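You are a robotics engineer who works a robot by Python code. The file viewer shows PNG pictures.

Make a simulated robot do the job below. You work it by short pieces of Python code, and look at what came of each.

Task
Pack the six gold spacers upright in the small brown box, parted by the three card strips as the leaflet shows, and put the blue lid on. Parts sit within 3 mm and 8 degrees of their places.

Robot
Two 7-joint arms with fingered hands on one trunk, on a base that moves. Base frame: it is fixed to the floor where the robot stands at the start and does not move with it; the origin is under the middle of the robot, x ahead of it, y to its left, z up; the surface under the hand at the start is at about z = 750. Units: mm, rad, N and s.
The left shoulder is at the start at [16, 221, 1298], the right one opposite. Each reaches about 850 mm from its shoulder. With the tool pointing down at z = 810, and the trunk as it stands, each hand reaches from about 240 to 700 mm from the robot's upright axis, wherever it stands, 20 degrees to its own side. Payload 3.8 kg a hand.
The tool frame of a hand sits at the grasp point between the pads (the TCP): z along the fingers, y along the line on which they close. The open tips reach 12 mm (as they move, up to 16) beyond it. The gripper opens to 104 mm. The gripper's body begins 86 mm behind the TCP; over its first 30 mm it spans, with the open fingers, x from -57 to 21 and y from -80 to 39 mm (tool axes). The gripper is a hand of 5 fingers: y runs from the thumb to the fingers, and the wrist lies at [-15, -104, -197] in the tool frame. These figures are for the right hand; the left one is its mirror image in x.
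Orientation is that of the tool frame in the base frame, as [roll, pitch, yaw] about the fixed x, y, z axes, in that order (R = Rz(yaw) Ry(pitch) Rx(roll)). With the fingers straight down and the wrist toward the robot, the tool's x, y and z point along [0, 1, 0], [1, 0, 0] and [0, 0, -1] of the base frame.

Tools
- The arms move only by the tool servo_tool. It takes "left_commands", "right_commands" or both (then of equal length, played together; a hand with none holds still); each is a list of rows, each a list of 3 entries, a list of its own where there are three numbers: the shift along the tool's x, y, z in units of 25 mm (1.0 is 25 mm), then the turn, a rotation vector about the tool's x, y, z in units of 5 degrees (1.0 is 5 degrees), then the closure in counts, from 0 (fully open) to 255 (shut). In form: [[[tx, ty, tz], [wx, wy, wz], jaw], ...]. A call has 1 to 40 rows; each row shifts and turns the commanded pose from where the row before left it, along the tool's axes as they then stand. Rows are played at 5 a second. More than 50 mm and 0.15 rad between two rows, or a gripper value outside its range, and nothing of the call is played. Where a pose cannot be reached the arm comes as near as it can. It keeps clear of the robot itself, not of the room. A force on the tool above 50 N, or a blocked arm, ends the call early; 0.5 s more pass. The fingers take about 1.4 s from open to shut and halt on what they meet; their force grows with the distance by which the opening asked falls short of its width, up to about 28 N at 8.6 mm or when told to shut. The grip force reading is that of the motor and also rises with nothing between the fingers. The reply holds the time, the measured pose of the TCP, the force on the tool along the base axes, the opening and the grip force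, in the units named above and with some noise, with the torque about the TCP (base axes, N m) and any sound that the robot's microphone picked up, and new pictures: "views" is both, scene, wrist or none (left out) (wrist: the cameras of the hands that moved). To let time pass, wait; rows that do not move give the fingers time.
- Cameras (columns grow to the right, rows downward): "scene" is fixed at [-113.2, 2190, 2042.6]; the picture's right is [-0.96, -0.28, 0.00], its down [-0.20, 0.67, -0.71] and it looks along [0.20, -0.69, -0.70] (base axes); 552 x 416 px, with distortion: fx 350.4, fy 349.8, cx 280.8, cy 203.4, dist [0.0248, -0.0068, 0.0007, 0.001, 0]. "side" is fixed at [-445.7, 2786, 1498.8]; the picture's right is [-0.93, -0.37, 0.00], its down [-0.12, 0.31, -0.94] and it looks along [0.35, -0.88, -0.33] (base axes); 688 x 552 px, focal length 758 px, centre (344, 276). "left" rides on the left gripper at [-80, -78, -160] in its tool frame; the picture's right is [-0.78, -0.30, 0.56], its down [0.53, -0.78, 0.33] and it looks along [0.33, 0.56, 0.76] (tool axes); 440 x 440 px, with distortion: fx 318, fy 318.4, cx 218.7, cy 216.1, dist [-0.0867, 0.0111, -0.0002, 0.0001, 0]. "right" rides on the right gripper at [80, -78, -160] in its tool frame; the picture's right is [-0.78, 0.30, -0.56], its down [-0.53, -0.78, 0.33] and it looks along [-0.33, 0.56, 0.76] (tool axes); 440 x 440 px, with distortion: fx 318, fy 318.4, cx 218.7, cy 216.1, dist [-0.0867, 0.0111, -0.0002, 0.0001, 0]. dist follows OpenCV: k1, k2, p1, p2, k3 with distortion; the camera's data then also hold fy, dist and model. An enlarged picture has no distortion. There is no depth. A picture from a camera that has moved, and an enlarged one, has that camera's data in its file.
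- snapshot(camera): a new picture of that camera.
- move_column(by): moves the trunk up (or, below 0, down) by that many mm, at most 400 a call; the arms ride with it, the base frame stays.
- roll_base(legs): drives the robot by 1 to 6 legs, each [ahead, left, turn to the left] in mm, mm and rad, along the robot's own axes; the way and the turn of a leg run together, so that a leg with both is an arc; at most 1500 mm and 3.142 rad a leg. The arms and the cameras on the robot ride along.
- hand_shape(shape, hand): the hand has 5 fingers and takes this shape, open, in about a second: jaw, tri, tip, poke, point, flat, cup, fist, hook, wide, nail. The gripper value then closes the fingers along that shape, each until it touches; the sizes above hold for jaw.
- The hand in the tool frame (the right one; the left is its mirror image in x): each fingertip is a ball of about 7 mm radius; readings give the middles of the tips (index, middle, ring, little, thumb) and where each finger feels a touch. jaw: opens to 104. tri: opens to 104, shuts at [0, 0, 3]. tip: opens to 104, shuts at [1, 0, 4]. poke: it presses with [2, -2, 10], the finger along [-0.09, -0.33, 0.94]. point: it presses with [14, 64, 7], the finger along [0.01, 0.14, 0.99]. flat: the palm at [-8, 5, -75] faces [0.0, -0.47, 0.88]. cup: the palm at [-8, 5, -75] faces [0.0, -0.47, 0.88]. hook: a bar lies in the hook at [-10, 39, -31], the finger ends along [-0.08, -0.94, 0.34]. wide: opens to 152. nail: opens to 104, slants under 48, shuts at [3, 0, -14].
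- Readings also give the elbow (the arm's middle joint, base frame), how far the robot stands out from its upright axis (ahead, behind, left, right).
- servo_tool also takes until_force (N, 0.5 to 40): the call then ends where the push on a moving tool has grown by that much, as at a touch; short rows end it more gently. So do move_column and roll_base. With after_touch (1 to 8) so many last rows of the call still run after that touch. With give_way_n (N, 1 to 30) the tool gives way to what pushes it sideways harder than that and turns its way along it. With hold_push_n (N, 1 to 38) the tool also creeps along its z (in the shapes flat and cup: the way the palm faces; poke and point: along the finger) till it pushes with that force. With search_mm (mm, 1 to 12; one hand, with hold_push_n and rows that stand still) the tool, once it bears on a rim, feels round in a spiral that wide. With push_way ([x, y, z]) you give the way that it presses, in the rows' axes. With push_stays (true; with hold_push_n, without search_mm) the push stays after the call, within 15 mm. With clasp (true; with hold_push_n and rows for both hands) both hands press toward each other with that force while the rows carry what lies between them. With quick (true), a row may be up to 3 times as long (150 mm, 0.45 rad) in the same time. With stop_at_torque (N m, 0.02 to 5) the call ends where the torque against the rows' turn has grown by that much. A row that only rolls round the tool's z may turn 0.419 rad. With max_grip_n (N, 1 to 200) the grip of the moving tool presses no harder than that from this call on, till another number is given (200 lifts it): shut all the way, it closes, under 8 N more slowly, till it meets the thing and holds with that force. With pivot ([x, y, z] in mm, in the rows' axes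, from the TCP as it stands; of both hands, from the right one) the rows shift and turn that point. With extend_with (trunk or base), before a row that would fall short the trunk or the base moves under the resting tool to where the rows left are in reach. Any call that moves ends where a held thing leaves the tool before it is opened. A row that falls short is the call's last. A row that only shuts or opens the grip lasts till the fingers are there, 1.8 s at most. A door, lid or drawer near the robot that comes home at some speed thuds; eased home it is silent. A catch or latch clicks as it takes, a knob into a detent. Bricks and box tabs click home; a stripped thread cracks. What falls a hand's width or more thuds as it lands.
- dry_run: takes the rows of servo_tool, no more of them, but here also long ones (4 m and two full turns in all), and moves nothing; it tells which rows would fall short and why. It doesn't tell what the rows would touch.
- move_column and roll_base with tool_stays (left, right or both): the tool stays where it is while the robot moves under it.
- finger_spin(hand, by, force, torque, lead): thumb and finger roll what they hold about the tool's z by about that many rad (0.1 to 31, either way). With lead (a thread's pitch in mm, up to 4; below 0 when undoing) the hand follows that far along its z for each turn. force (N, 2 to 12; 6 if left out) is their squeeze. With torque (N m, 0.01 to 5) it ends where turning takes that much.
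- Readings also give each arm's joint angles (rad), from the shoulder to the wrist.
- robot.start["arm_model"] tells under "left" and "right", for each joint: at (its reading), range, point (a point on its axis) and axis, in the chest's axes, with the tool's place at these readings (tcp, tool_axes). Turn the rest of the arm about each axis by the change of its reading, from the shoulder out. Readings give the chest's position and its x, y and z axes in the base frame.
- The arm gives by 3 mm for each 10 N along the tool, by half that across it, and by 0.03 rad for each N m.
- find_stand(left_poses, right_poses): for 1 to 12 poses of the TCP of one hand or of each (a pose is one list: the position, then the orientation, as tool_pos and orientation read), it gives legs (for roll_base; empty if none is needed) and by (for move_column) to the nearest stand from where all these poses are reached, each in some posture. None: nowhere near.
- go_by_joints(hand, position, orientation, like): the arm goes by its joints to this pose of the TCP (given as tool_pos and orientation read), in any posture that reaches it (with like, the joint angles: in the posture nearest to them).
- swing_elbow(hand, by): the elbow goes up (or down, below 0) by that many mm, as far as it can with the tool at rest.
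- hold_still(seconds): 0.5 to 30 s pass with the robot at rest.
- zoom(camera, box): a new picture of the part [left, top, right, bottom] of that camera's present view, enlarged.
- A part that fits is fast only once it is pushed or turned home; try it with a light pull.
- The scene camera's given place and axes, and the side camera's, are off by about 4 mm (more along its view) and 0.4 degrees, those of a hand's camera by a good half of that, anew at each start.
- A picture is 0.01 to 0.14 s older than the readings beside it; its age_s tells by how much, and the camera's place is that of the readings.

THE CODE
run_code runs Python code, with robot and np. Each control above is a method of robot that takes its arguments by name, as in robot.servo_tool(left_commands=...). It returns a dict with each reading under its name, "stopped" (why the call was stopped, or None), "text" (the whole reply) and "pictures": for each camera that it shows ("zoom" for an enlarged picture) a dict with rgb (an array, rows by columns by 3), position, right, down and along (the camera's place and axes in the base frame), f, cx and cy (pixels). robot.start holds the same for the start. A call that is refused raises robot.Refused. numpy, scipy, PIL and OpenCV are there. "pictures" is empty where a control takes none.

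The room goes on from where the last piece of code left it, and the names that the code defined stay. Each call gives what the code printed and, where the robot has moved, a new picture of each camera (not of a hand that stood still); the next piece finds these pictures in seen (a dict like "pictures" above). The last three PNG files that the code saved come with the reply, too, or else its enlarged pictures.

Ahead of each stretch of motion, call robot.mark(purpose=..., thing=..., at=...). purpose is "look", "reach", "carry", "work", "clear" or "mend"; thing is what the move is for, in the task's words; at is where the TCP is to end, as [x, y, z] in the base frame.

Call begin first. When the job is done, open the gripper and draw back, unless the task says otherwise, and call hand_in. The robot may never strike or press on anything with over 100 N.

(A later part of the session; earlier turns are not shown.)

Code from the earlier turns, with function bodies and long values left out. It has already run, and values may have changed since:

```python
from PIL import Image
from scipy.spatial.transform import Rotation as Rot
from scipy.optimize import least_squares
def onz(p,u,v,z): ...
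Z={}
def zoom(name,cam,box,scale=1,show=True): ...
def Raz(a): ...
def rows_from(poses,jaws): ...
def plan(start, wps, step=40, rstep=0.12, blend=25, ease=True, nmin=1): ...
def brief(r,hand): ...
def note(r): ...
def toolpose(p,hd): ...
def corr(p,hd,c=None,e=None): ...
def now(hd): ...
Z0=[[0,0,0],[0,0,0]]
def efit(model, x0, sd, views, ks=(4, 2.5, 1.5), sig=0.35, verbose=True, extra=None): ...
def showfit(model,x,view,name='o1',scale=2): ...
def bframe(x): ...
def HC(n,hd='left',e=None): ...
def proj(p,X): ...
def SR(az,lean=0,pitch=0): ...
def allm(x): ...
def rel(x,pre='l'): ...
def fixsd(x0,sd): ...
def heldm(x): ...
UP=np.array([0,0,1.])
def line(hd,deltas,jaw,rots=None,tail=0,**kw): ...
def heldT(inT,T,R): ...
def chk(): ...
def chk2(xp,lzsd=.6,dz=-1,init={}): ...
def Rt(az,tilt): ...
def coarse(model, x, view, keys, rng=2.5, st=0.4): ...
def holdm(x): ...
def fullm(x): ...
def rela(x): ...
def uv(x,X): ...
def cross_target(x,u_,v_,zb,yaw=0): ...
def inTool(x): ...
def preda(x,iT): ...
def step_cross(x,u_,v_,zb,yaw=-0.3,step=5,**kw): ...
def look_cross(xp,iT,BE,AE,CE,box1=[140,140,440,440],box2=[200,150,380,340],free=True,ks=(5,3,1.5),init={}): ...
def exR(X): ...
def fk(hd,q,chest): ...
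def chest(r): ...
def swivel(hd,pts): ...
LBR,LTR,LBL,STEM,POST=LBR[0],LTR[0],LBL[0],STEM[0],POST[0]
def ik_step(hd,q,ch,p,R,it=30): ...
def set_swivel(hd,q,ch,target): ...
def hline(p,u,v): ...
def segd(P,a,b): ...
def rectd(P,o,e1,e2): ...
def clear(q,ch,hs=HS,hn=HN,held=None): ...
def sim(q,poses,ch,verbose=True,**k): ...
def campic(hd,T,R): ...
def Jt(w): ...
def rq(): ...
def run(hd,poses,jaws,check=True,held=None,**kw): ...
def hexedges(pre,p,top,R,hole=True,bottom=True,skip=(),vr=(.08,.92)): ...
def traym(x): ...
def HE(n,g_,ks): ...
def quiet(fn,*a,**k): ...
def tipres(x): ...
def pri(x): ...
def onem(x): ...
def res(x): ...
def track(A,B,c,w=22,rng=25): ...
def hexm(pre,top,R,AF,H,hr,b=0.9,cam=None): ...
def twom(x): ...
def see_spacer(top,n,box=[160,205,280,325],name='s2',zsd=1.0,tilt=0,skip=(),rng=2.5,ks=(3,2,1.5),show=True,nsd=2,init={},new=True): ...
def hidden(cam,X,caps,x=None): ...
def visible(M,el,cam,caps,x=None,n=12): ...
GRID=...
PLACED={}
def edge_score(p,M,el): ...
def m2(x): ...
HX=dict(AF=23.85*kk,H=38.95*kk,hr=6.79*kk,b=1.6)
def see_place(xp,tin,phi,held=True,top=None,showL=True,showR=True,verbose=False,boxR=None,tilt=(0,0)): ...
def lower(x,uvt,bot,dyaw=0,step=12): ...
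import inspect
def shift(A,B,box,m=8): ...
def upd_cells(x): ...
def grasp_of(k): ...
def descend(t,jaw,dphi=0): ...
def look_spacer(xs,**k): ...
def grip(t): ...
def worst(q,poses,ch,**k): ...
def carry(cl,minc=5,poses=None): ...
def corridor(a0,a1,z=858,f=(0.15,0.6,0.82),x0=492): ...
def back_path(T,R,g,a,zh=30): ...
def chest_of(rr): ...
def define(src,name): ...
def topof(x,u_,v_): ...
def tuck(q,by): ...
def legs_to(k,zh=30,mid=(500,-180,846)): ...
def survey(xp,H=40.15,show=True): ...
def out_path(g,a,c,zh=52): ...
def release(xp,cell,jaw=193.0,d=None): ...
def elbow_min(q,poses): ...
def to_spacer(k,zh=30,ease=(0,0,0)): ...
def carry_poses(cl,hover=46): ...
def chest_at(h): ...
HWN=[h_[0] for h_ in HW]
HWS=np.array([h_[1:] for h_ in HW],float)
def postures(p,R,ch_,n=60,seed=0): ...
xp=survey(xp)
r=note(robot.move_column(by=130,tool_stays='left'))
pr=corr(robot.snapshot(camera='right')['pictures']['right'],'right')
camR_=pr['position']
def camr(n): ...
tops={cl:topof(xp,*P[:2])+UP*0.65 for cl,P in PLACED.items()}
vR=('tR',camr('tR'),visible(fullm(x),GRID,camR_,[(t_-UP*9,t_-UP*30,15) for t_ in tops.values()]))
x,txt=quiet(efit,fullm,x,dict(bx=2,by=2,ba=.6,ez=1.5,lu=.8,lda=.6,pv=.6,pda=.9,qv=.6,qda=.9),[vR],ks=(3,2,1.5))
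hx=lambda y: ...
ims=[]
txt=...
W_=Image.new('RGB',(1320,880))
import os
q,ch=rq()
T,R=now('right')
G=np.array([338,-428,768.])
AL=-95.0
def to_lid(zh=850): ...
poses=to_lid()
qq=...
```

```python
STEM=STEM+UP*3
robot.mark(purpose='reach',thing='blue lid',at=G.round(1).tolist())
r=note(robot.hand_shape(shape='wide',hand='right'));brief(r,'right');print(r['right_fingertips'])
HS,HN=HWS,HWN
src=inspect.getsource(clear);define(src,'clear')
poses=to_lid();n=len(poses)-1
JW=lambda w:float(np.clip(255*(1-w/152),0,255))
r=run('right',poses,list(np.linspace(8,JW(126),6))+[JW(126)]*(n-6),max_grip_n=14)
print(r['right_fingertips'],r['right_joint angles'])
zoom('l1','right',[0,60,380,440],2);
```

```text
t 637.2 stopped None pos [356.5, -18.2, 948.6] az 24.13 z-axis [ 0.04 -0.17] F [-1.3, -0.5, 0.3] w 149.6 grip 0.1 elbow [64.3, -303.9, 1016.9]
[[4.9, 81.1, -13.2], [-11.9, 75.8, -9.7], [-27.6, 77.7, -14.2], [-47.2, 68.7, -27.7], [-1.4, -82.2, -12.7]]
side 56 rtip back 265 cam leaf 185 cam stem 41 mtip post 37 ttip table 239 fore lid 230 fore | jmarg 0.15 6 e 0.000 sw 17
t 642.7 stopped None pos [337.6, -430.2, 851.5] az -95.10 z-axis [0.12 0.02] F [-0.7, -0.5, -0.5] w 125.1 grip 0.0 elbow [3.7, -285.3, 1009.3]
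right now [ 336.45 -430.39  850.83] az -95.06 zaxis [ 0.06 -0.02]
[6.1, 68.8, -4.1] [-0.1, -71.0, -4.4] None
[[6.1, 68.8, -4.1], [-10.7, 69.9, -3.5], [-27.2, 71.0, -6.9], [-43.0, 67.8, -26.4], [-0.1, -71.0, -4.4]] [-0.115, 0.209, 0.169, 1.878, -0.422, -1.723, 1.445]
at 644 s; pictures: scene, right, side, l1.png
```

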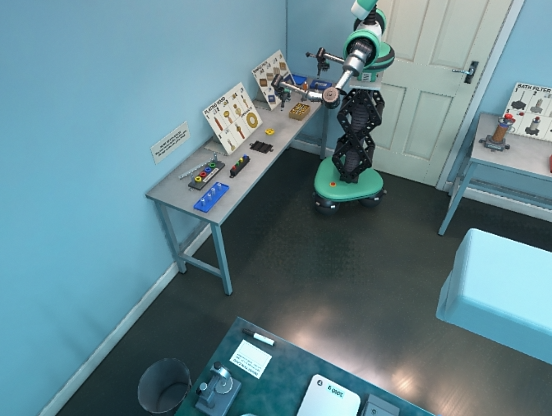

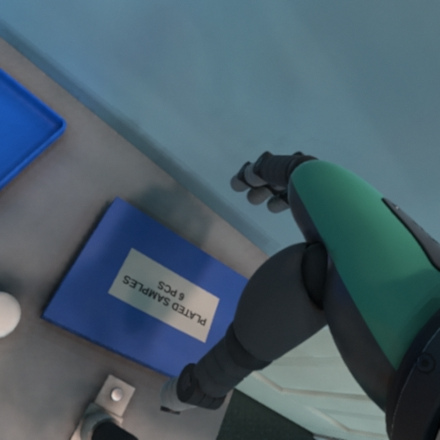

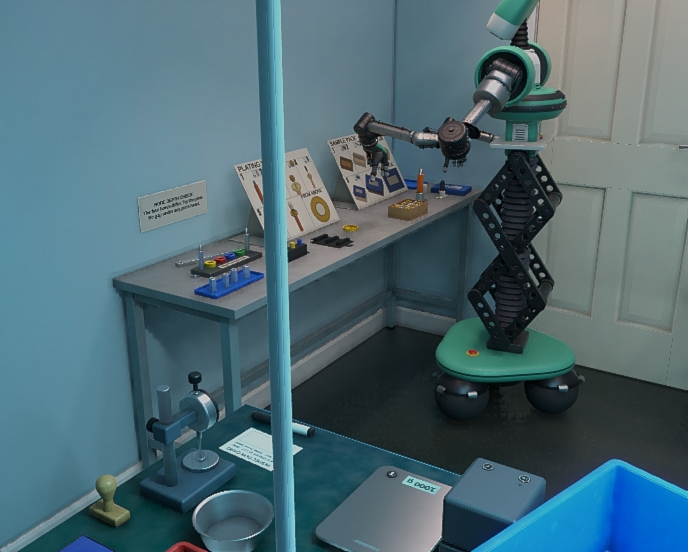

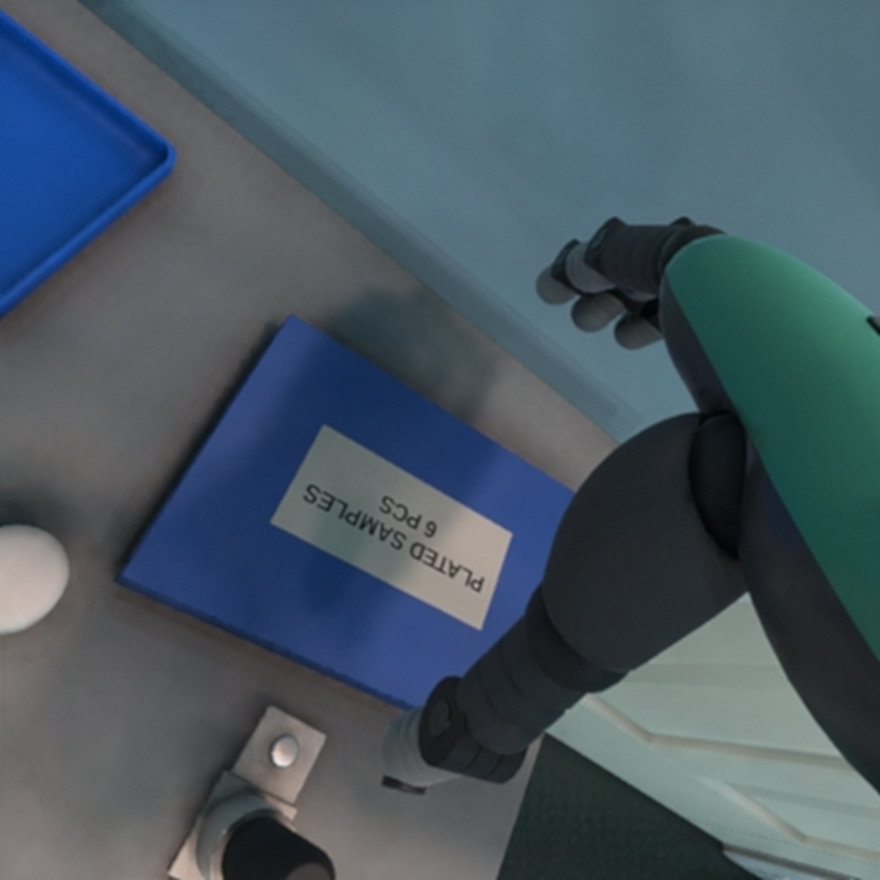

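```python
def lidR(x): return Rot.from_euler('xyz',np.radians([x['lr'],x['lp'],x['la']]))
def lidm(x,pre='l'):
    Rl=lidR(x).as_matrix();c=np.array([x['lx'],x['ly'],x['lz']]);M={}
    def P(i,j,z,w,l,o=(0,0)): return c+Rl@np.array([i*w/2+o[0],j*l/2+o[1],z])
    for nm,z,w,l,o in [('T',0,x['LW'],x['LL'],(0,0)),('B',-x['LH'],x['LW'],x['LL'],(0,0)),('A',0.1,x['aw'],x['al'],(x['au'],x['av']))]:
        M[nm+'F']=(P(1,-1,z,w,l,o),P(1,1,z,w,l,o));M[nm+'N']=(P(-1,-1,z,w,l,o),P(-1,1,z,w,l,o))
        M[nm+'L']=(P(-1,1,z,w,l,o),P(1,1,z,w,l,o));M[nm+'R']=(P(-1,-1,z,w,l,o),P(1,-1,z,w,l,o))
    for nm,i,j in [('FL',1,1),('FR',1,-1),('NL',-1,1),('NR',-1,-1)]: M['V'+nm]=(P(i,j,-x['LH'],x['LW'],x['LL']),P(i,j,0,x['LW'],x['LL']))
    return M
p=corr(Z['l1'],'right')
pts_={k_:onz(p,a_/2,b_/2,774) for k_,(a_,b_) in dict(NL=(122,577),FL=(293,315),aNL=(271,523),aFL=(324,424),aFR=(513,533),aNR=(481,630)).items()}
for k_,v_ in pts_.items(): print(k_,v_.round(1))
cen=np.mean([pts_[k_] for k_ in ('aNL','aFL','aFR','aNR')],0);dv=pts_['aNL']+pts_['aFL']-pts_['aFR']-pts_['aNR'];du=pts_['FL']-pts_['NL']
print(cen,np.degrees(np.arctan2(dv[1],dv[0]))-90,np.degrees(np.arctan2(du[1],du[0])),np.linalg.norm(du),np.linalg.norm(dv)/2,np.linalg.norm(pts_['aFL']-pts_['aNL']))
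xl=dict(lx=cen[0],ly=cen[1],lz=774.,la=np.degrees(np.arctan2(dv[1],dv[0]))-90,lp=0,lr=0,LW=np.linalg.norm(du),LL=2*((pts_['NL']+pts_['FL'])/2-cen)@dv/np.linalg.norm(dv),LH=22.5,aw=np.linalg.norm(pts_['aFL']-pts_['aNL']),al=np.linalg.norm(dv)/2,au=0,av=0);print(xl)
zoom('l1b','right',[35,180,265,410],2,show=False)
vA=('l1b',HC('l1b','right'),[('TL',.03,.97),('TF',.25,.97),('BN',.35,.97),('AF',.05,.95),('AN',.05,.95),('AL',.1,.9),('AR',.1,.9)])
showfit(lidm,xl,(vA[0],vA[1],vA[2]+[('TN',.3,1),('BL',0,1)]),'o1')
showfit(lidm,xl,('lidR2',HC('lidR2','right'),[('TL',.03,.97),('TF',.25,.97),('TN',.25,.97),('BN',.35,.97),('AF',.05,.95),('AN',.05,.95),('AL',.1,.9),('AR',.1,.9)]),'o2')
```

```text
NL [ 409.  -382.1  774. ]
FL [ 398.9 -487.   774. ]
aNL [ 375.  -412.3  774. ]
aFL [ 371.6 -452.5  774. ]
aFR [ 281.  -444.8  774. ]
aNR [ 285.1 -404.4  774. ]
[ 328.17 -428.49  774.  ] -94.9464288087915 -95.48119112559282 105.3940604117122 90.53647070548628 40.31210418156077
{'lx': np.float64(328.1653646082373), 'ly': np.float64(-428.48645538556957), 'lz': 774.0, 'la': np.float64(-94.9464288087915), 'lp': 0, 'lr': 0, 'LW': np.float64(105.3940604117122), 'LL': np.float64(152.06258567801504), 'LH': 22.5, 'aw': np.float64(40.31210418156077), 'al': np.float64(90.53647070548628), 'au': 0, 'av': 0}
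at 646 s; pictures: o1.png, o2.png
```

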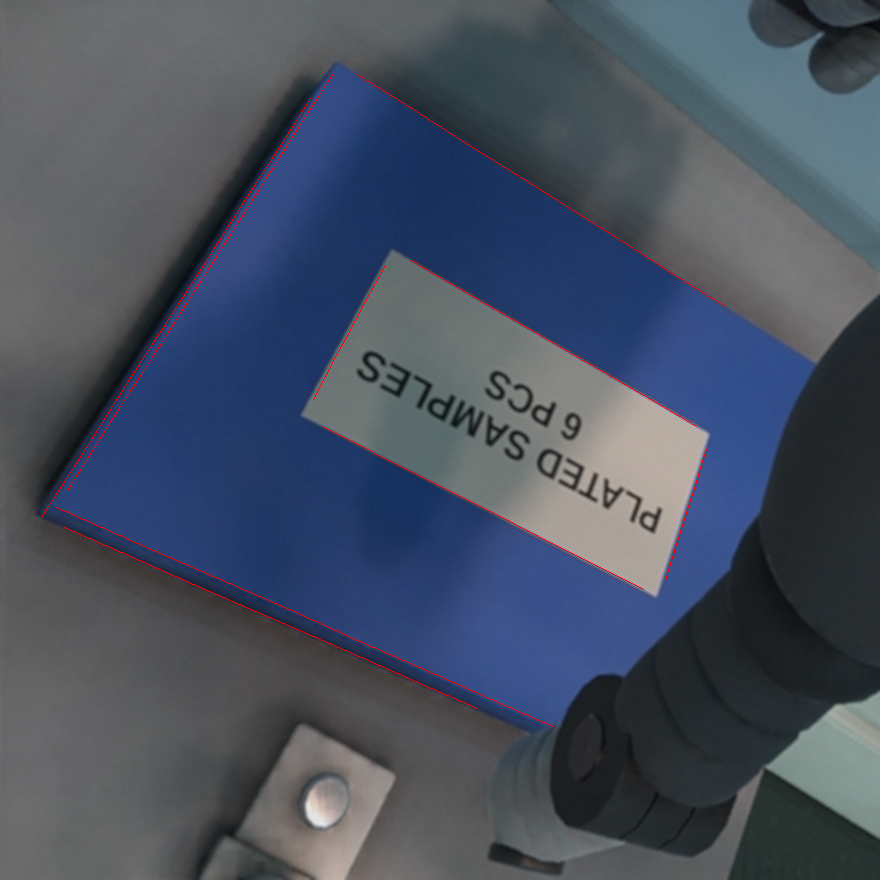

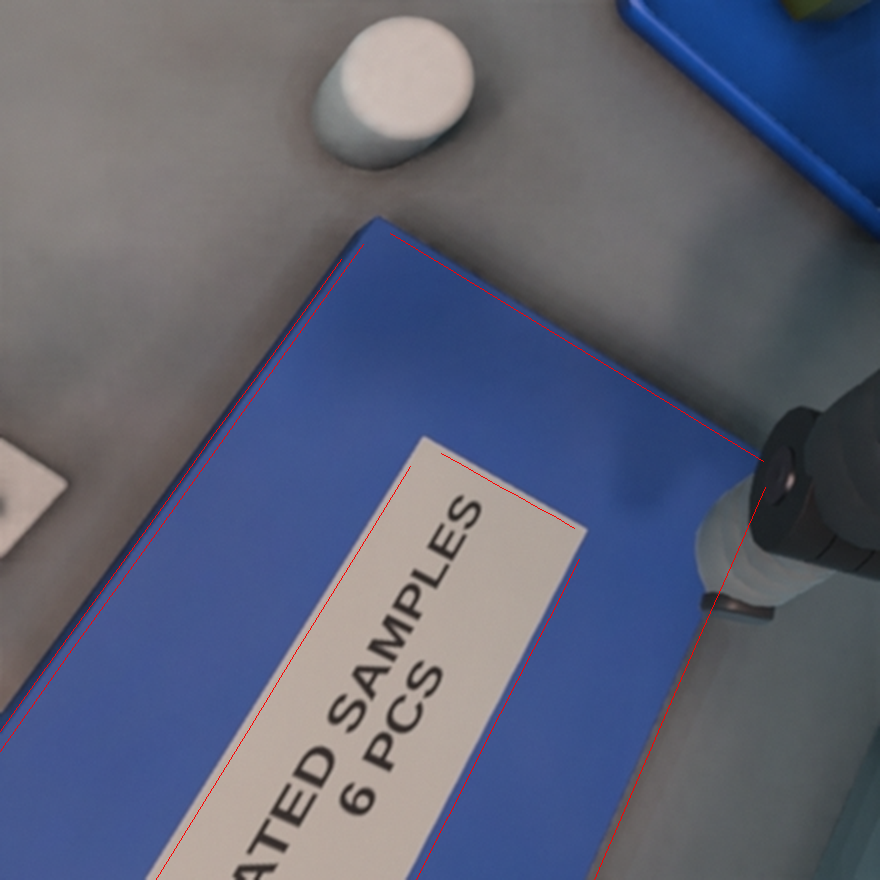

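```python
xl.update(gx=0,gy=0,gz=0)
vA=('l1b',HC('l1b','right'),[('BL',.03,.97),('TF',.25,.97),('BN',.35,.97),('TN',.35,.97),('AF',.05,.95),('AN',.05,.95),('AL',.1,.9),('AR',.1,.9)])
vB=('lidR2',HC('lidR2','right','g'),[('TL',.03,.9),('TF',.42,.72),('TN',.45,.97),('BN',.45,.97),('AF',.3,.95),('AN',.2,.95),('AL',.1,.9)])
y=coarse(lidm,xl,vB,[('lx','ly')],rng=3);xl['gx']=xl['lx']-y['lx'];xl['gy']=xl['ly']-y['ly']
xl=efit(lidm,xl,dict(lx=2,ly=2,lz=2,la=1,LW=2,LL=2,LH=2,aw=1,al=1,gx=1.2,gy=1.2,gz=1.2),[vA,vB],ks=(3,2,1.5),extra=lambda y:[(y['lz']-y['LH']-751.5)/0.7])
showfit(lidm,xl,vA,'o1')
T,R=toolpose(Z['l1b'],'right');print('lid centre in tool',R.inv().apply(np.array([xl['lx'],xl['ly'],xl['lz']])-T))
zoom('l1c','right',[50,350,160,440],2);p=corr(Z['l1c'],'right');print(2*proj(p,[POST,POST-UP*30,POST-UP*65]))
```

```text
lx 328.30(0.27)  ly -428.50(0.20)  lz 773.87(0.67)  la -95.11(0.04)  LW 105.78(0.32)  LL 151.61(0.46)  LH 22.46(0.48)  aw 40.33(0.13)  al 89.39(0.29)  gx -1.87(0.24)  gy -1.10(0.07)  gz 1.20(0.30)
l1b/BL n58 0.01~0.10  l1b/TF n54 0.12~0.07  l1b/BN n56 0.03~0.05  l1b/TN n60 0.09~0.10  l1b/AF n40 -0.12~0.06  l1b/AN n44 -0.09~0.04  l1b/AR n17 0.04~0.09  lidR2/TL n50 0.02~0.05  lidR2/TF n29 0.06~0.06  lidR2/TN n62 0.04~0.07  lidR2/BN n58 -0.06~0.10  lidR2/AF n45 -0.09~0.14  lidR2/AN n57 -0.09~0.13  lidR2/AL n18 -0.01~0.03
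lid centre in tool [-8.42 -1.07 76.79]
[[ 583.52 1081.33]
 [ 460.11  958.94]
 [ 350.65  850.39]]
at 648 s; pictures: o1.png, l1c.png
```

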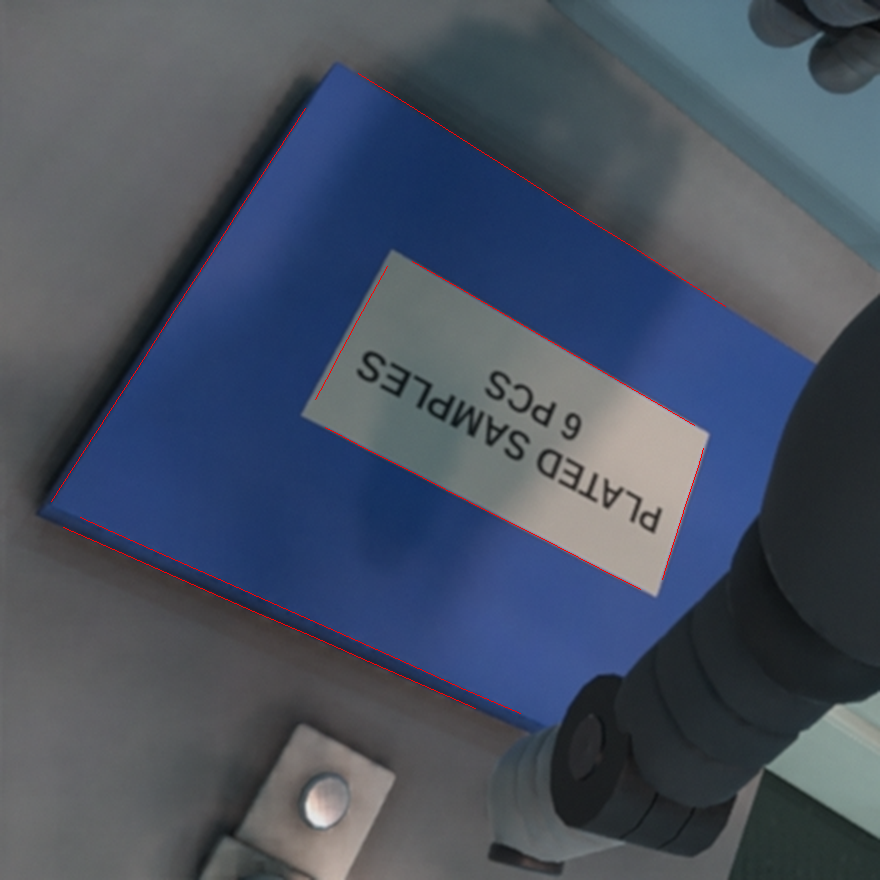

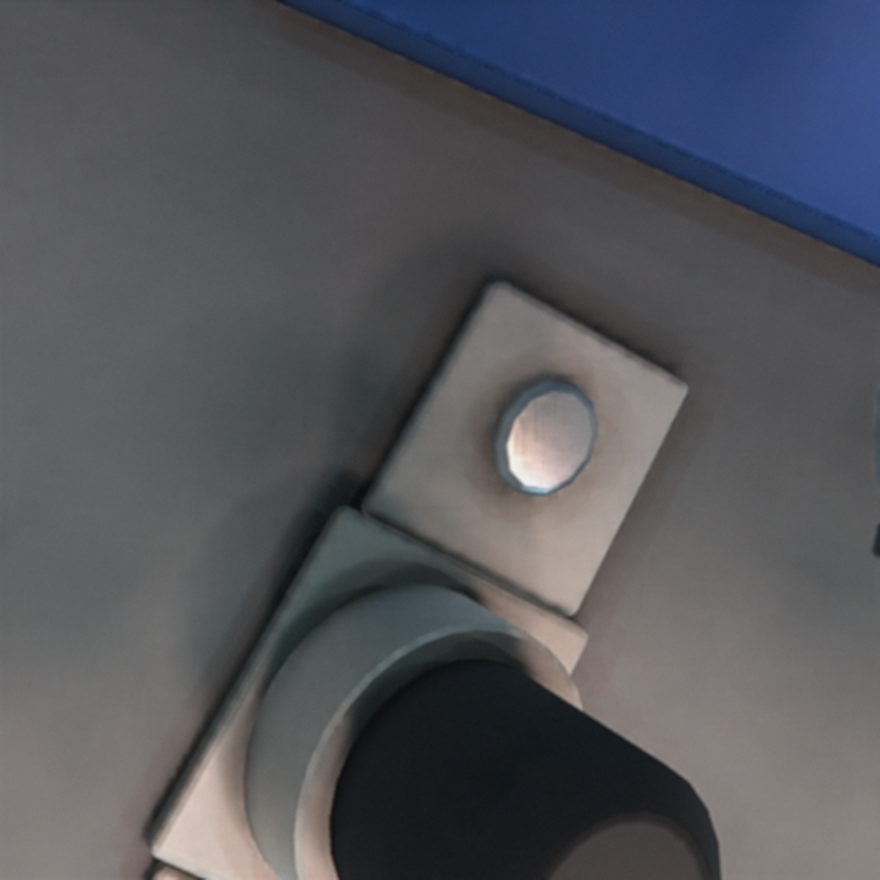

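```python
for nm,(a_,b_),zs in [('post top',(630,905),(812,822,830)),('black base',(455,800),(765,772,780)),('collar ring',(440,790),(765,772)),('screw',(548,437),(757,)),('tab c1',(497,283),(754,)),('tab c2',(687,387),(754,)),('plate c1',(345,510),(755,)),('plate c2',(587,632),(755,))]:
    print(nm,[onz(p,a_/2,b_/2,z_).round(1) for z_ in zs])
print(POST)
```

```text
post top [array([ 338.3, -325. ,  812. ]), array([ 342.6, -326.5,  822. ]), array([ 346.1, -327.7,  830. ])]
black base [array([ 337.2, -322.8,  765. ]), array([ 339.7, -323.7,  772. ]), array([ 342.5, -324.8,  780. ])]
collar ring [array([ 338.8, -323.3,  765. ]), array([ 341.2, -324.2,  772. ])]
screw [array([ 337.6, -350.5,  757. ])]
tab c1 [array([ 347. , -361.8,  754. ])]
tab c2 [array([ 324.4, -357.7,  754. ])]
plate c1 [array([ 353.3, -340.9,  755. ])]
plate c2 [array([ 326.6, -336. ,  755. ])]
[ 341.93 -316.84  821.67]
at 648 s; pictures: none, as the robot has not moved
```

```python
POST=np.array([341.5,-325.5,821.]);xl['lx']+=0.5;xl['al']=90.6;xl['LL']=152.6
LT=np.array([-3,-0.5,-6.2])
T,R=now('right');Tq,Rq=toolpose(Z['l1b'],'right');tl=Rq.inv().apply(np.array([xl['lx'],xl['ly'],xl['lz']])-Tq)
d=R.apply(tl-LT);print(d)
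poses=plan((T,R),[(T+d*np.array([1,1,.45]),Raz(xl['la'])),(T+d,Raz(xl['la']))],step=16,blend=10);n=len(poses)
r=run('right',poses+[poses[-1]],[JW(121)]+[JW(117)]*(n-1),check=False,until_force=4);print(r['right_fingertips'])
def see_lid_table(xl,name='l2'):
    zoom(name,'right',[20,90,340,410],2,show=False)
    return ('l2',HC(name,'right'))
zoom('l2','right',[10,90,340,420],2,show=False)
vA=('l2',HC('l2','right'),[('BL',.03,.97),('TL',.03,.97),('TF',.62,.97),('BN',.62,.97),('TN',.62,.97),('AF',.3,.95),('AN',.3,.95),('AL',.1,.9)])
showfit(lidm,xl,vA,'o1')
```

```text
[ -4.78   0.99 -82.99]
t 654.2 stopped None pos [332.8, -427.1, 768.4] az -95.04 z-axis [0.   0.03] F [0.3, 0.2, 0.5] w 115.8 grip 0.0 elbow [3.0, -290.5, 1014.6]
right now [ 334.   -426.64  767.71] az -95.01 zaxis [ 0.1  -0.04]
[5.8, 64.9, -1.6] [-0.6, -66.3, -2.5] None
[[5.8, 64.9, -1.6], [-10.8, 65.8, 0.6], [-28.6, 67.3, -3.8], [-43.3, 63.1, -23.7], [-0.6, -66.3, -2.5]]
at 656 s; pictures: scene, right, side, o1.png
```

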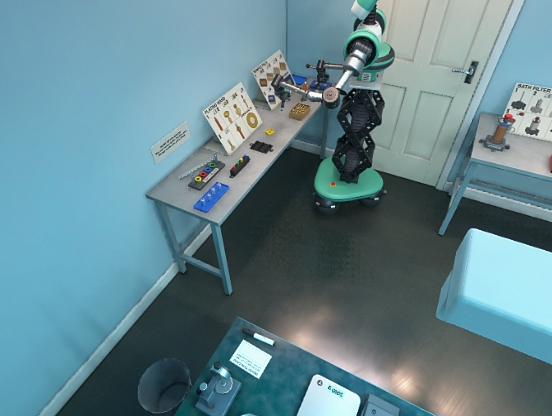

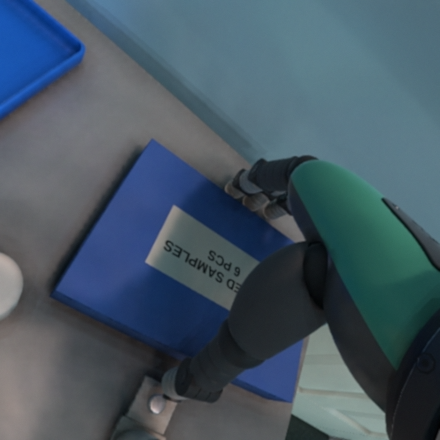

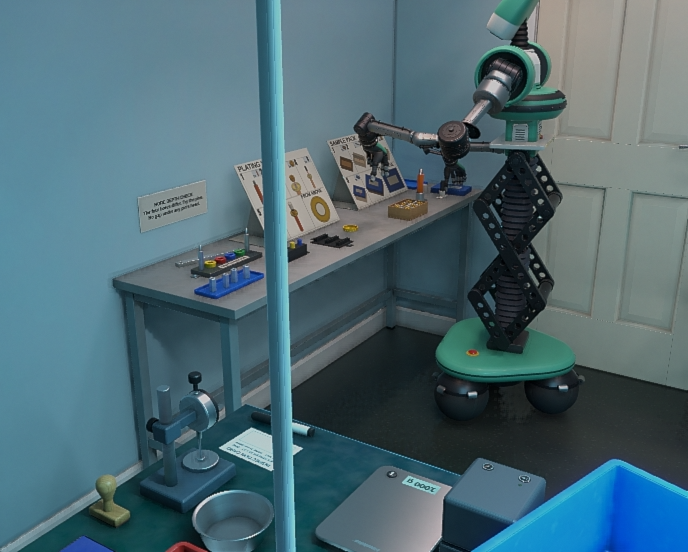

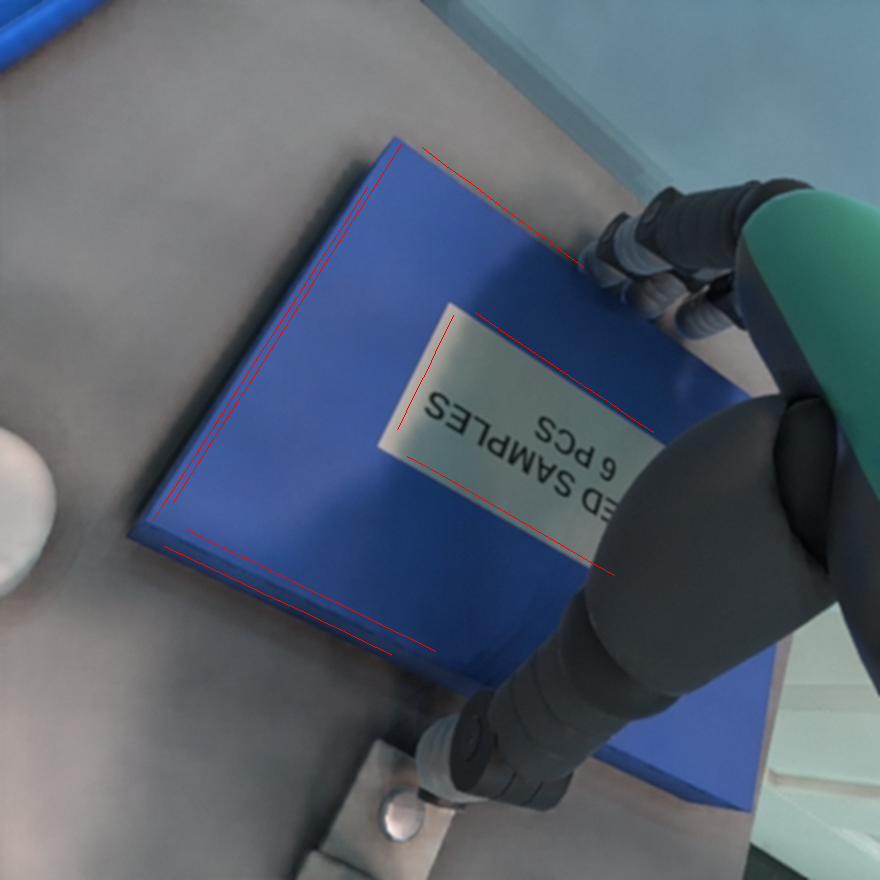

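```python
xl.update(hx=0,hy=0,hz=0)
v2=('l2',HC('l2','right','h'),[('TL',.03,.97),('TF',.64,.97),('TF',.2,.3),('BN',.6,.97),('BN',.03,.25),('TN',.62,.97),('TN',.03,.27),('TR',.03,.3),('AF',.45,.95),('AN',.4,.95),('AL',.1,.9)])
y=coarse(lidm,xl,v2,[('lx','ly')],rng=4);xl['hx']=xl['lx']-y['lx'];xl['hy']=xl['ly']-y['ly'];print(xl['hx'],xl['hy'])
v1=('l1b',HC('l1b','right'),[('BL',.03,.97),('TF',.25,.97),('BN',.35,.97),('TN',.35,.97),('AF',.05,.95),('AN',.05,.95),('AL',.1,.9),('AR',.1,.9)])
xl=efit(lidm,xl,dict(lx=2,ly=2,lz=2,la=1,LW=2,LL=2,LH=2,aw=1,al=1,au=.3,av=.3,gx=1.2,gy=1.2,gz=1.2,hx=1.2,hy=1.2,hz=1.2),[v1,vB,v2],ks=(4,2.5,1.5),extra=lambda y:[(y['lz']-y['LH']-751.5)/0.7])
showfit(lidm,xl,v2,'o1');showfit(lidm,xl,v1,'o2')
Tq,Rq=toolpose(Z['l2'],'right');tl=Rq.inv().apply(np.array([xl['lx']-xl['hx'],xl['ly']-xl['hy'],xl['lz']-xl['hz']])-Tq);print('lid top centre in tool',tl)
```

```text
-2.8000000000000114 -1.1999999999999886
lx 328.96(0.25)  ly -428.61(0.18)  lz 773.55(0.59)  la -95.10(0.03)  LW 105.89(0.28)  LL 152.66(0.41)  LH 22.12(0.28)  aw 40.42(0.12)  al 90.65(0.24)  au 0.12(0.04)  av -0.20(0.10)  gx -0.82(0.21)  gy -1.17(0.07)  gz 1.34(0.28)  hx -2.56(0.07)  hy -1.26(0.06)  hz 0.25(0.26)
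l1b/BL n47 0.05~0.11  l1b/TF n54 -0.03~0.08  l1b/BN n56 0.01~0.04  l1b/TN n60 -0.05~0.08  l1b/AF n41 0.04~0.05  l1b/AN n44 0.02~0.04  l1b/AL n18 -0.03~0.05  l1b/AR n17 0.00~0.10  lidR2/TL n50 -0.05~0.05  lidR2/TF n29 -0.11~0.07  lidR2/TN n62 -0.05~0.08  lidR2/BN n58 -0.06~0.11  lidR2/AF n44 0.09~0.16  lidR2/AN n58 0.06~0.14  lidR2/AL n18 0.04~0.03  l2/TL n53 0.09~0.13  l2/TF n24 0.19~0.05  l2/TF n5 0.01~0.04  l2/BN n33 0.10~0.08  l2/BN n12 -0.08~0.04  l2/TN n35 0.13~0.13  l2/TN n16 0.03~0.03  l2/TR n15 -0.01~0.10  l2/AF n21 -0.16~0.02  l2/AN n25 -0.09~0.02  l2/AL n16 -0.04~0.01
lid top centre in tool [-2.28  0.94 -5.59]
at 656 s; pictures: o1.png, o2.png
```

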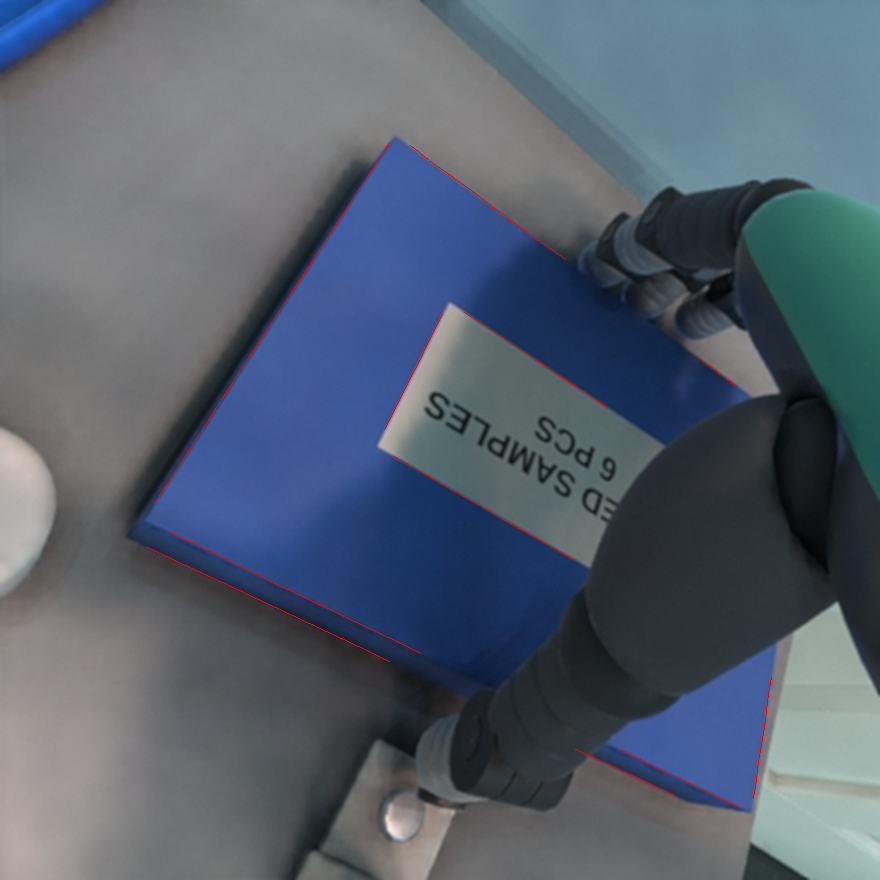

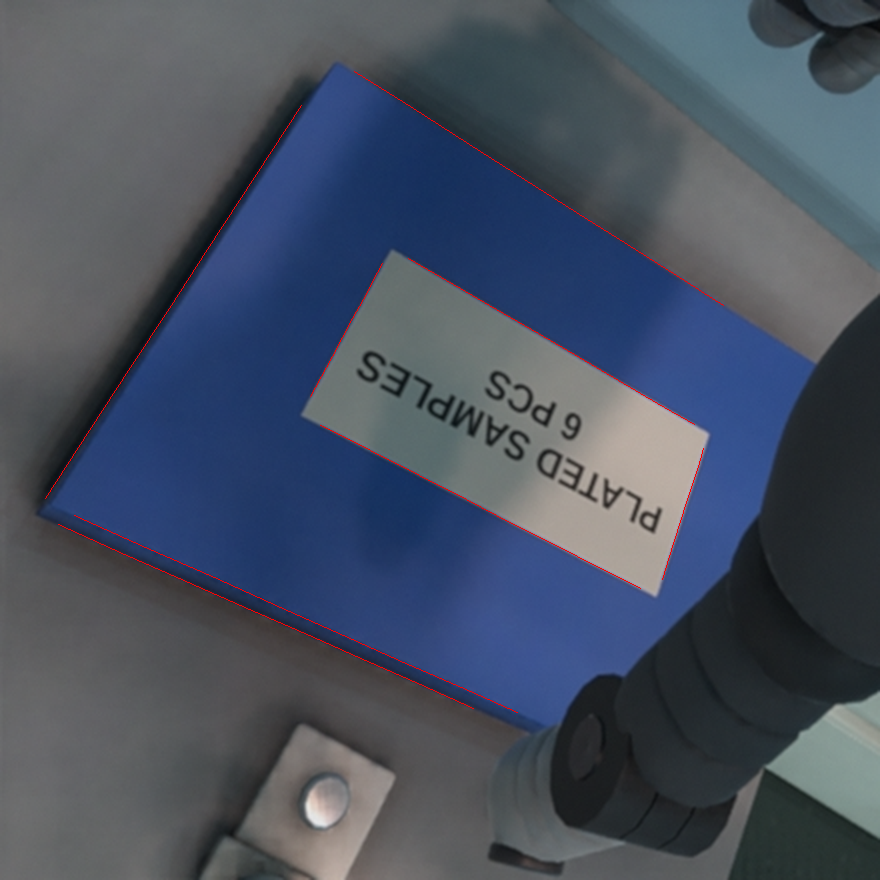

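```python
rows=[[[0,1.3/25,1.5/25],[0,0,0],JW(110)],Z0+[255.0]]
r=note(robot.servo_tool(right_commands=rows,max_grip_n=14,views='none'));brief(r,'right');print(r['right_fingertips'],r.get('right_touch'))
LE=[('TL',.03,.97),('TF',.66,.97),('BN',.6,.97),('BN',.03,.25),('TN',.62,.97),('TN',.03,.27),('TR',.03,.3),('AF',.45,.95),('AN',.45,.95),('AL',.1,.9)]
def lid_in_hand(LP,show=True,rng=2.5,name='lh',sd=None):
    # LP: (top centre in tool, rotation in tool); measured in the right camera alone
    zoom(name,'right',[10,90,340,420],2,show=False);T,R=toolpose(Z[name],'right')
    c=T+R.apply(LP[0]);e=np.degrees((R*LP[1]).as_euler('xyz'))
    y=dict(xl,lx=c[0],ly=c[1],lz=c[2],lr=e[0],lp=e[1],la=e[2]);v=(name,HC(name,'right'),LE)
    y=coarse(lidm,y,v,[('lx','ly')],rng=rng)
    y,txt=quiet(efit,lidm,y,sd or dict(lx=1.5,ly=1.5,lz=1.5,la=1.5,lp=1.5,lr=1.5),[v],ks=(4,2.5,1.5));print(txt)
    if show: showfit(lidm,y,v,'o1')
    t_=R.inv().apply(np.array([y['lx'],y['ly'],y['lz']])-T);Rr=R.inv()*lidR(y)
    print('in tool',t_,'rot',np.degrees((Rr*Raz(0).inv().inv()).as_rotvec()) if False else np.degrees((Raz(0)*Rr).as_rotvec()))
    return (t_,Rr),y
LP=(np.array([-2.3,-0.4,-7.1]),Raz(0).inv())
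LP,y=lid_in_hand(LP)
```

```text
t 658.8 stopped None pos [333.7, -427.3, 765.2] az -95.10 z-axis [ 0.1  -0.16] F [0.9, -1.7, 1.7] w 104.0 grip 8.0 elbow [3.0, -290.5, 1014.6]
[[5.3, 57.6, 4.0], [-10.9, 52.3, 3.0], [-27.9, 53.1, -0.4], [-42.1, 53.6, -18.3], [0.5, -65.7, -0.6]] [[6.2, 48.3, -5.7], [-11.0, 46.8, 3.8], [-27.6, 46.9, 0.4], None, [0.3, -58.4, -6.5]]
lx 330.96(0.07)  ly -425.88(0.09)  lz 774.02(0.16)  la -95.16(0.06)  lp 0.50(0.34)  lr 0.37(0.20)
lh/TL n54 -0.10~0.09  lh/TF n13 -0.14~0.54  lh/BN n34 0.03~0.20  lh/BN n13 0.02~0.03  lh/TR n14 -0.06~0.13  lh/AN n1 -0.38~0.00  lh/AL n16 0.13~0.07

in tool [-2.2  -1.11 -7.26] rot [ 0.23  0.85 -0.16]
at 660 s; pictures: scene, right, side, o1.png
```

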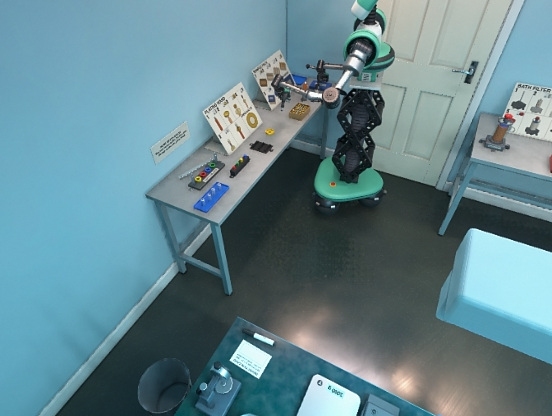

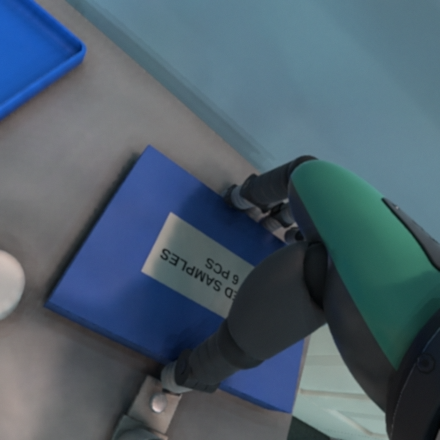

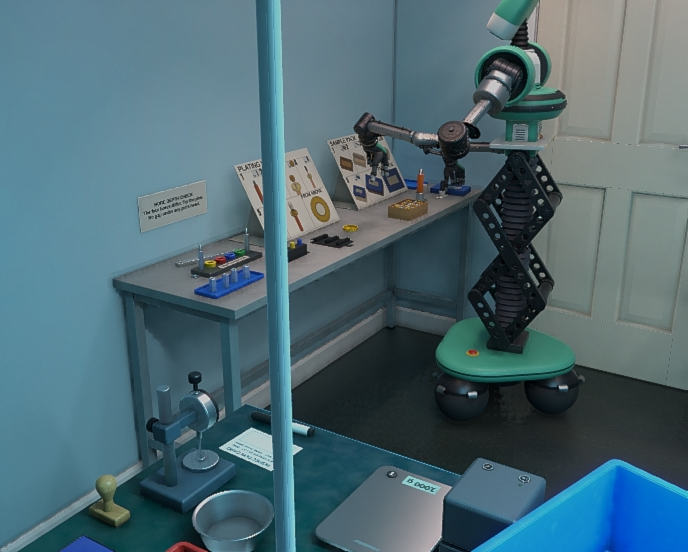

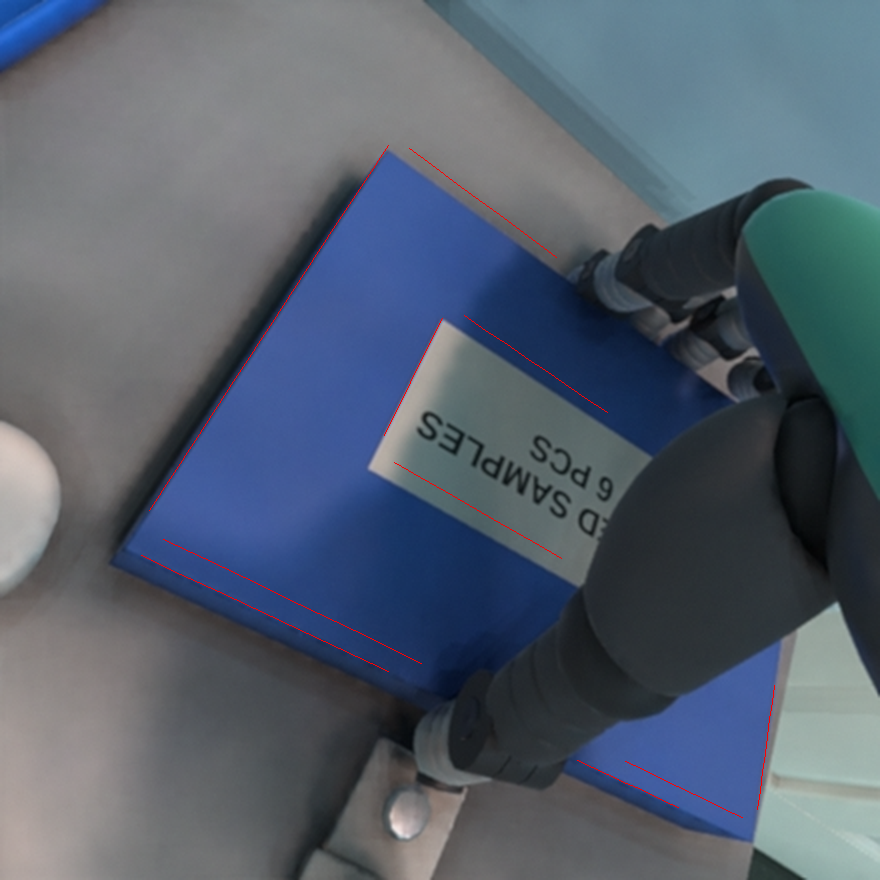

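```python
LP=(np.array([-2.2,-6.0,-7.3]),Raz(0).inv());LP,y=lid_in_hand(LP,show=False)
c,u,v=bframe(xp);robot.mark(purpose='carry',thing='blue lid',at=(c+UP*793).round(1).tolist())
r=line('right',[UP*3,UP*6,UP*6],255,tail=1);print(r['right_fingertips'],r.get('right_touch'))
LP1,y=lid_in_hand(LP)
LP2,y=lid_in_hand(LP1,show=False)
```

```text
lx 330.84(0.06)  ly -421.36(0.04)  lz 773.00(0.11)  la -95.42(0.04)  lp 0.02(0.12)  lr -0.93(0.14)
lh/TL n55 0.10~0.26  lh/TF n22 0.01~0.16  lh/BN n33 -0.03~0.03  lh/BN n14 -0.05~0.05  lh/TN n35 -0.05~0.09  lh/TN n16 0.05~0.07  lh/TR n7 -0.35~0.52  lh/AF n21 0.09~0.14  lh/AN n24 0.02~0.06  lh/AL n16 0.00~0.03

in tool [-2.48 -4.02 -5.84] rot [-1.2  -0.1  -0.28]
t 663.6 stopped None pos [331.5, -427.0, 780.8] az -94.93 z-axis [ 0.06 -0.03] F [-0.1, 0.1, -0.4] w 95.1 grip 14.0 elbow [1.2, -293.6, 1014.5]
right now [ 332.14 -427.17  780.51] az -95.10 zaxis [ 0.07 -0.1 ]
[[5.7, 55.2, 4.4], [-9.3, 54.4, 3.9], [-26.9, 54.7, 0.7], [-42.9, 48.9, -15.0], [-0.4, -62.1, 0.2]] [[6.3, 50.5, 0.8], [-9.4, 49.7, 4.9], [-26.5, 49.6, -0.8], None, [0.4, -56.0, -2.5]]
lx 330.04(0.06)  ly -421.75(0.06)  lz 784.98(0.16)  la -95.28(0.06)  lp 1.37(0.20)  lr -0.33(0.21)
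lh/TL n53 -0.01~0.16  lh/TF n11 -0.06~0.46  lh/BN n32 -0.65~0.70  lh/BN n3 0.13~0.66  lh/TN n29 -0.18~0.46  lh/TN n3 0.16~0.08  lh/TR n1 -0.05~0.00  lh/AF n10 0.04~0.63  lh/AN n18 -0.36~0.82  lh/AL n16 0.04~0.05

in tool [-2.61 -5.13 -4.49] rot [-0.43  1.48 -0.18]
lx 330.49(0.08)  ly -422.89(0.06)  lz 782.82(0.28)  la -94.74(0.08)  lp 2.39(0.14)  lr -2.28(0.37)
lh/TL n39 -0.67~0.48  lh/TF n8 -1.08~0.29  lh/BN n33 -0.04~0.05  lh/BN n14 0.15~0.03  lh/TN n35 -0.01~0.17  lh/TN n16 -0.15~0.05  lh/AF n19 0.60~0.53  lh/AN n24 0.27~0.35  lh/AL n16 0.29~0.21

in tool [-2.13 -4.25 -2.41] rot [-2.38  2.51  0.43]
at 667 s; pictures: scene, right, side, o1.png
```

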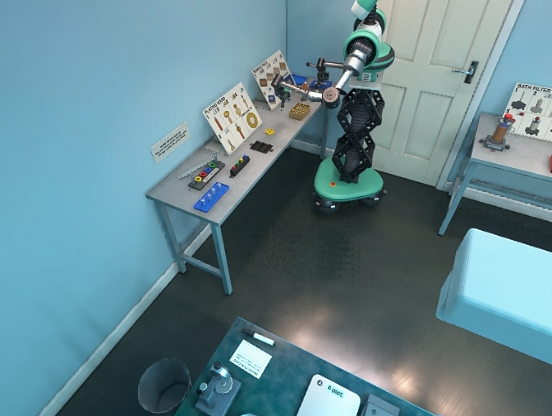

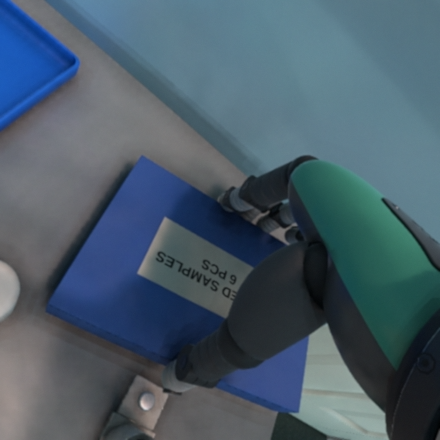

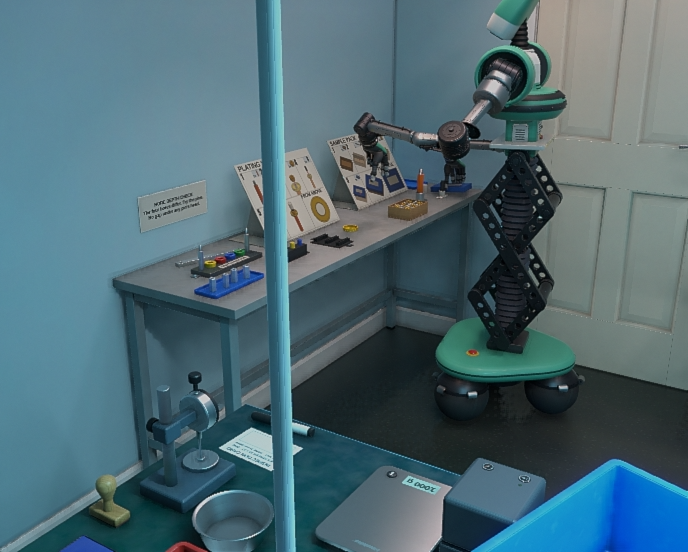

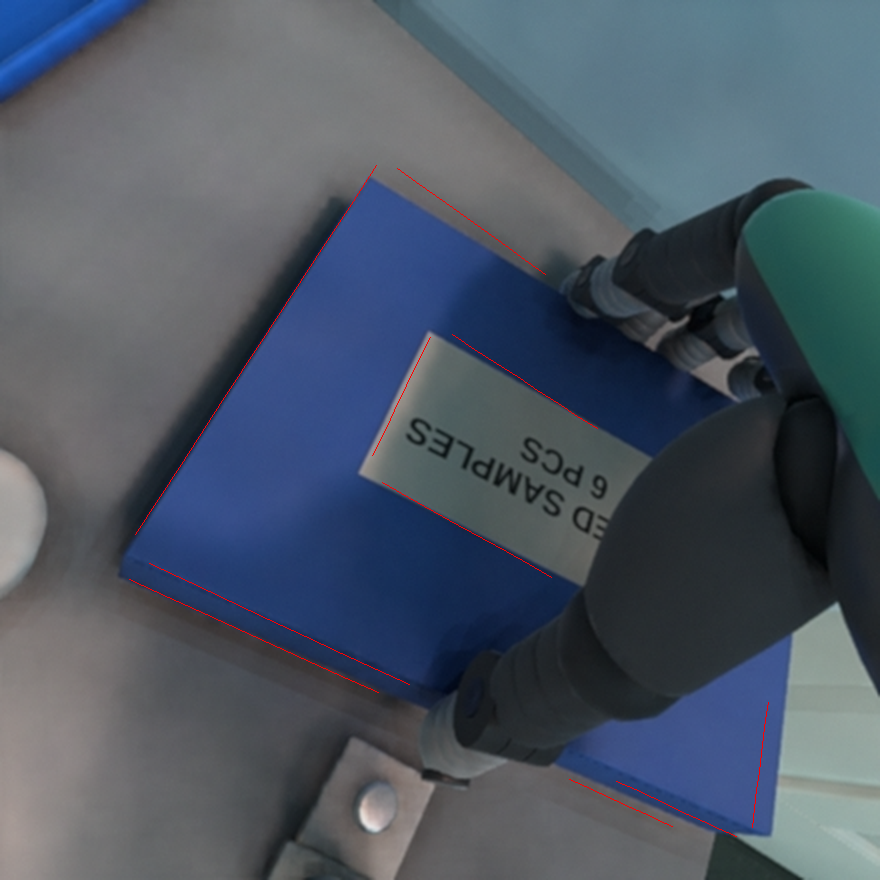

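```python
def lid_from_pts(name,obs,y0):
    p=corr(Z[name],'right');keys=['lx','ly','lz','la','lp','lr']
    def res(v):
        M=lidm(dict(y0,**dict(zip(keys,v))));P=dict(TFL=M['TL'][1],TNL=M['TL'][0],BNL=M['BL'][0],TNR=M['TR'][0],AFL=M['AL'][1],ANL=M['AL'][0],BNR=M['BR'][0])
        return np.concatenate([proj(p,[P[k]])[0]*2-np.array(o) for k,o in obs.items()])
    so=least_squares(res,[y0[k] for k in keys]);print('res',so.fun.round(1));return dict(y0,**dict(zip(keys,so.x)))
y=lid_from_pts('lh',dict(TFL=(371,179),BNL=(119,576),TNR=(773,835),AFL=(429,332),ANL=(359,473)),y)
T,R=toolpose(Z['lh'],'right');LP=(R.inv().apply(np.array([y['lx'],y['ly'],y['lz']])-T),R.inv()*lidR(y));print(LP[0],np.degrees((Raz(0)*LP[1]).as_rotvec()))
LP,y=lid_in_hand(LP,rng=1.2)
M=lidm(y);print('bottom corners z',[M['V'+k][0][2].round(1) for k in ('FL','FR','NL','NR')])
```

```text
res [-1.  -0.2  0.7 -0.1 -0.3  0.7 -0.5 -0.2  0.8 -0.2]
[-3.39 -3.17 -1.67] [-5.97  3.46 -0.09]
lx 330.14(0.05)  ly -422.76(0.04)  lz 782.89(0.10)  la -95.39(0.04)  lp 2.65(0.12)  lr -5.74(0.12)
lh/TL n52 0.02~0.03  lh/TF n22 0.17~0.01  lh/BN n33 -0.02~0.04  lh/BN n15 -0.02~0.02  lh/TN n35 0.16~0.19  lh/TN n17 0.10~0.07  lh/TR n16 0.03~0.08  lh/AF n21 -0.20~0.03  lh/AN n24 -0.14~0.05  lh/AL n15 -0.04~0.02

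in tool [-2.48 -4.22 -2.48] rot [-5.83  2.77 -0.14]
bottom corners z [np.float64(750.8), np.float64(766.1), np.float64(755.7), np.float64(771.0)]
at 669 s; pictures: o1.png
```

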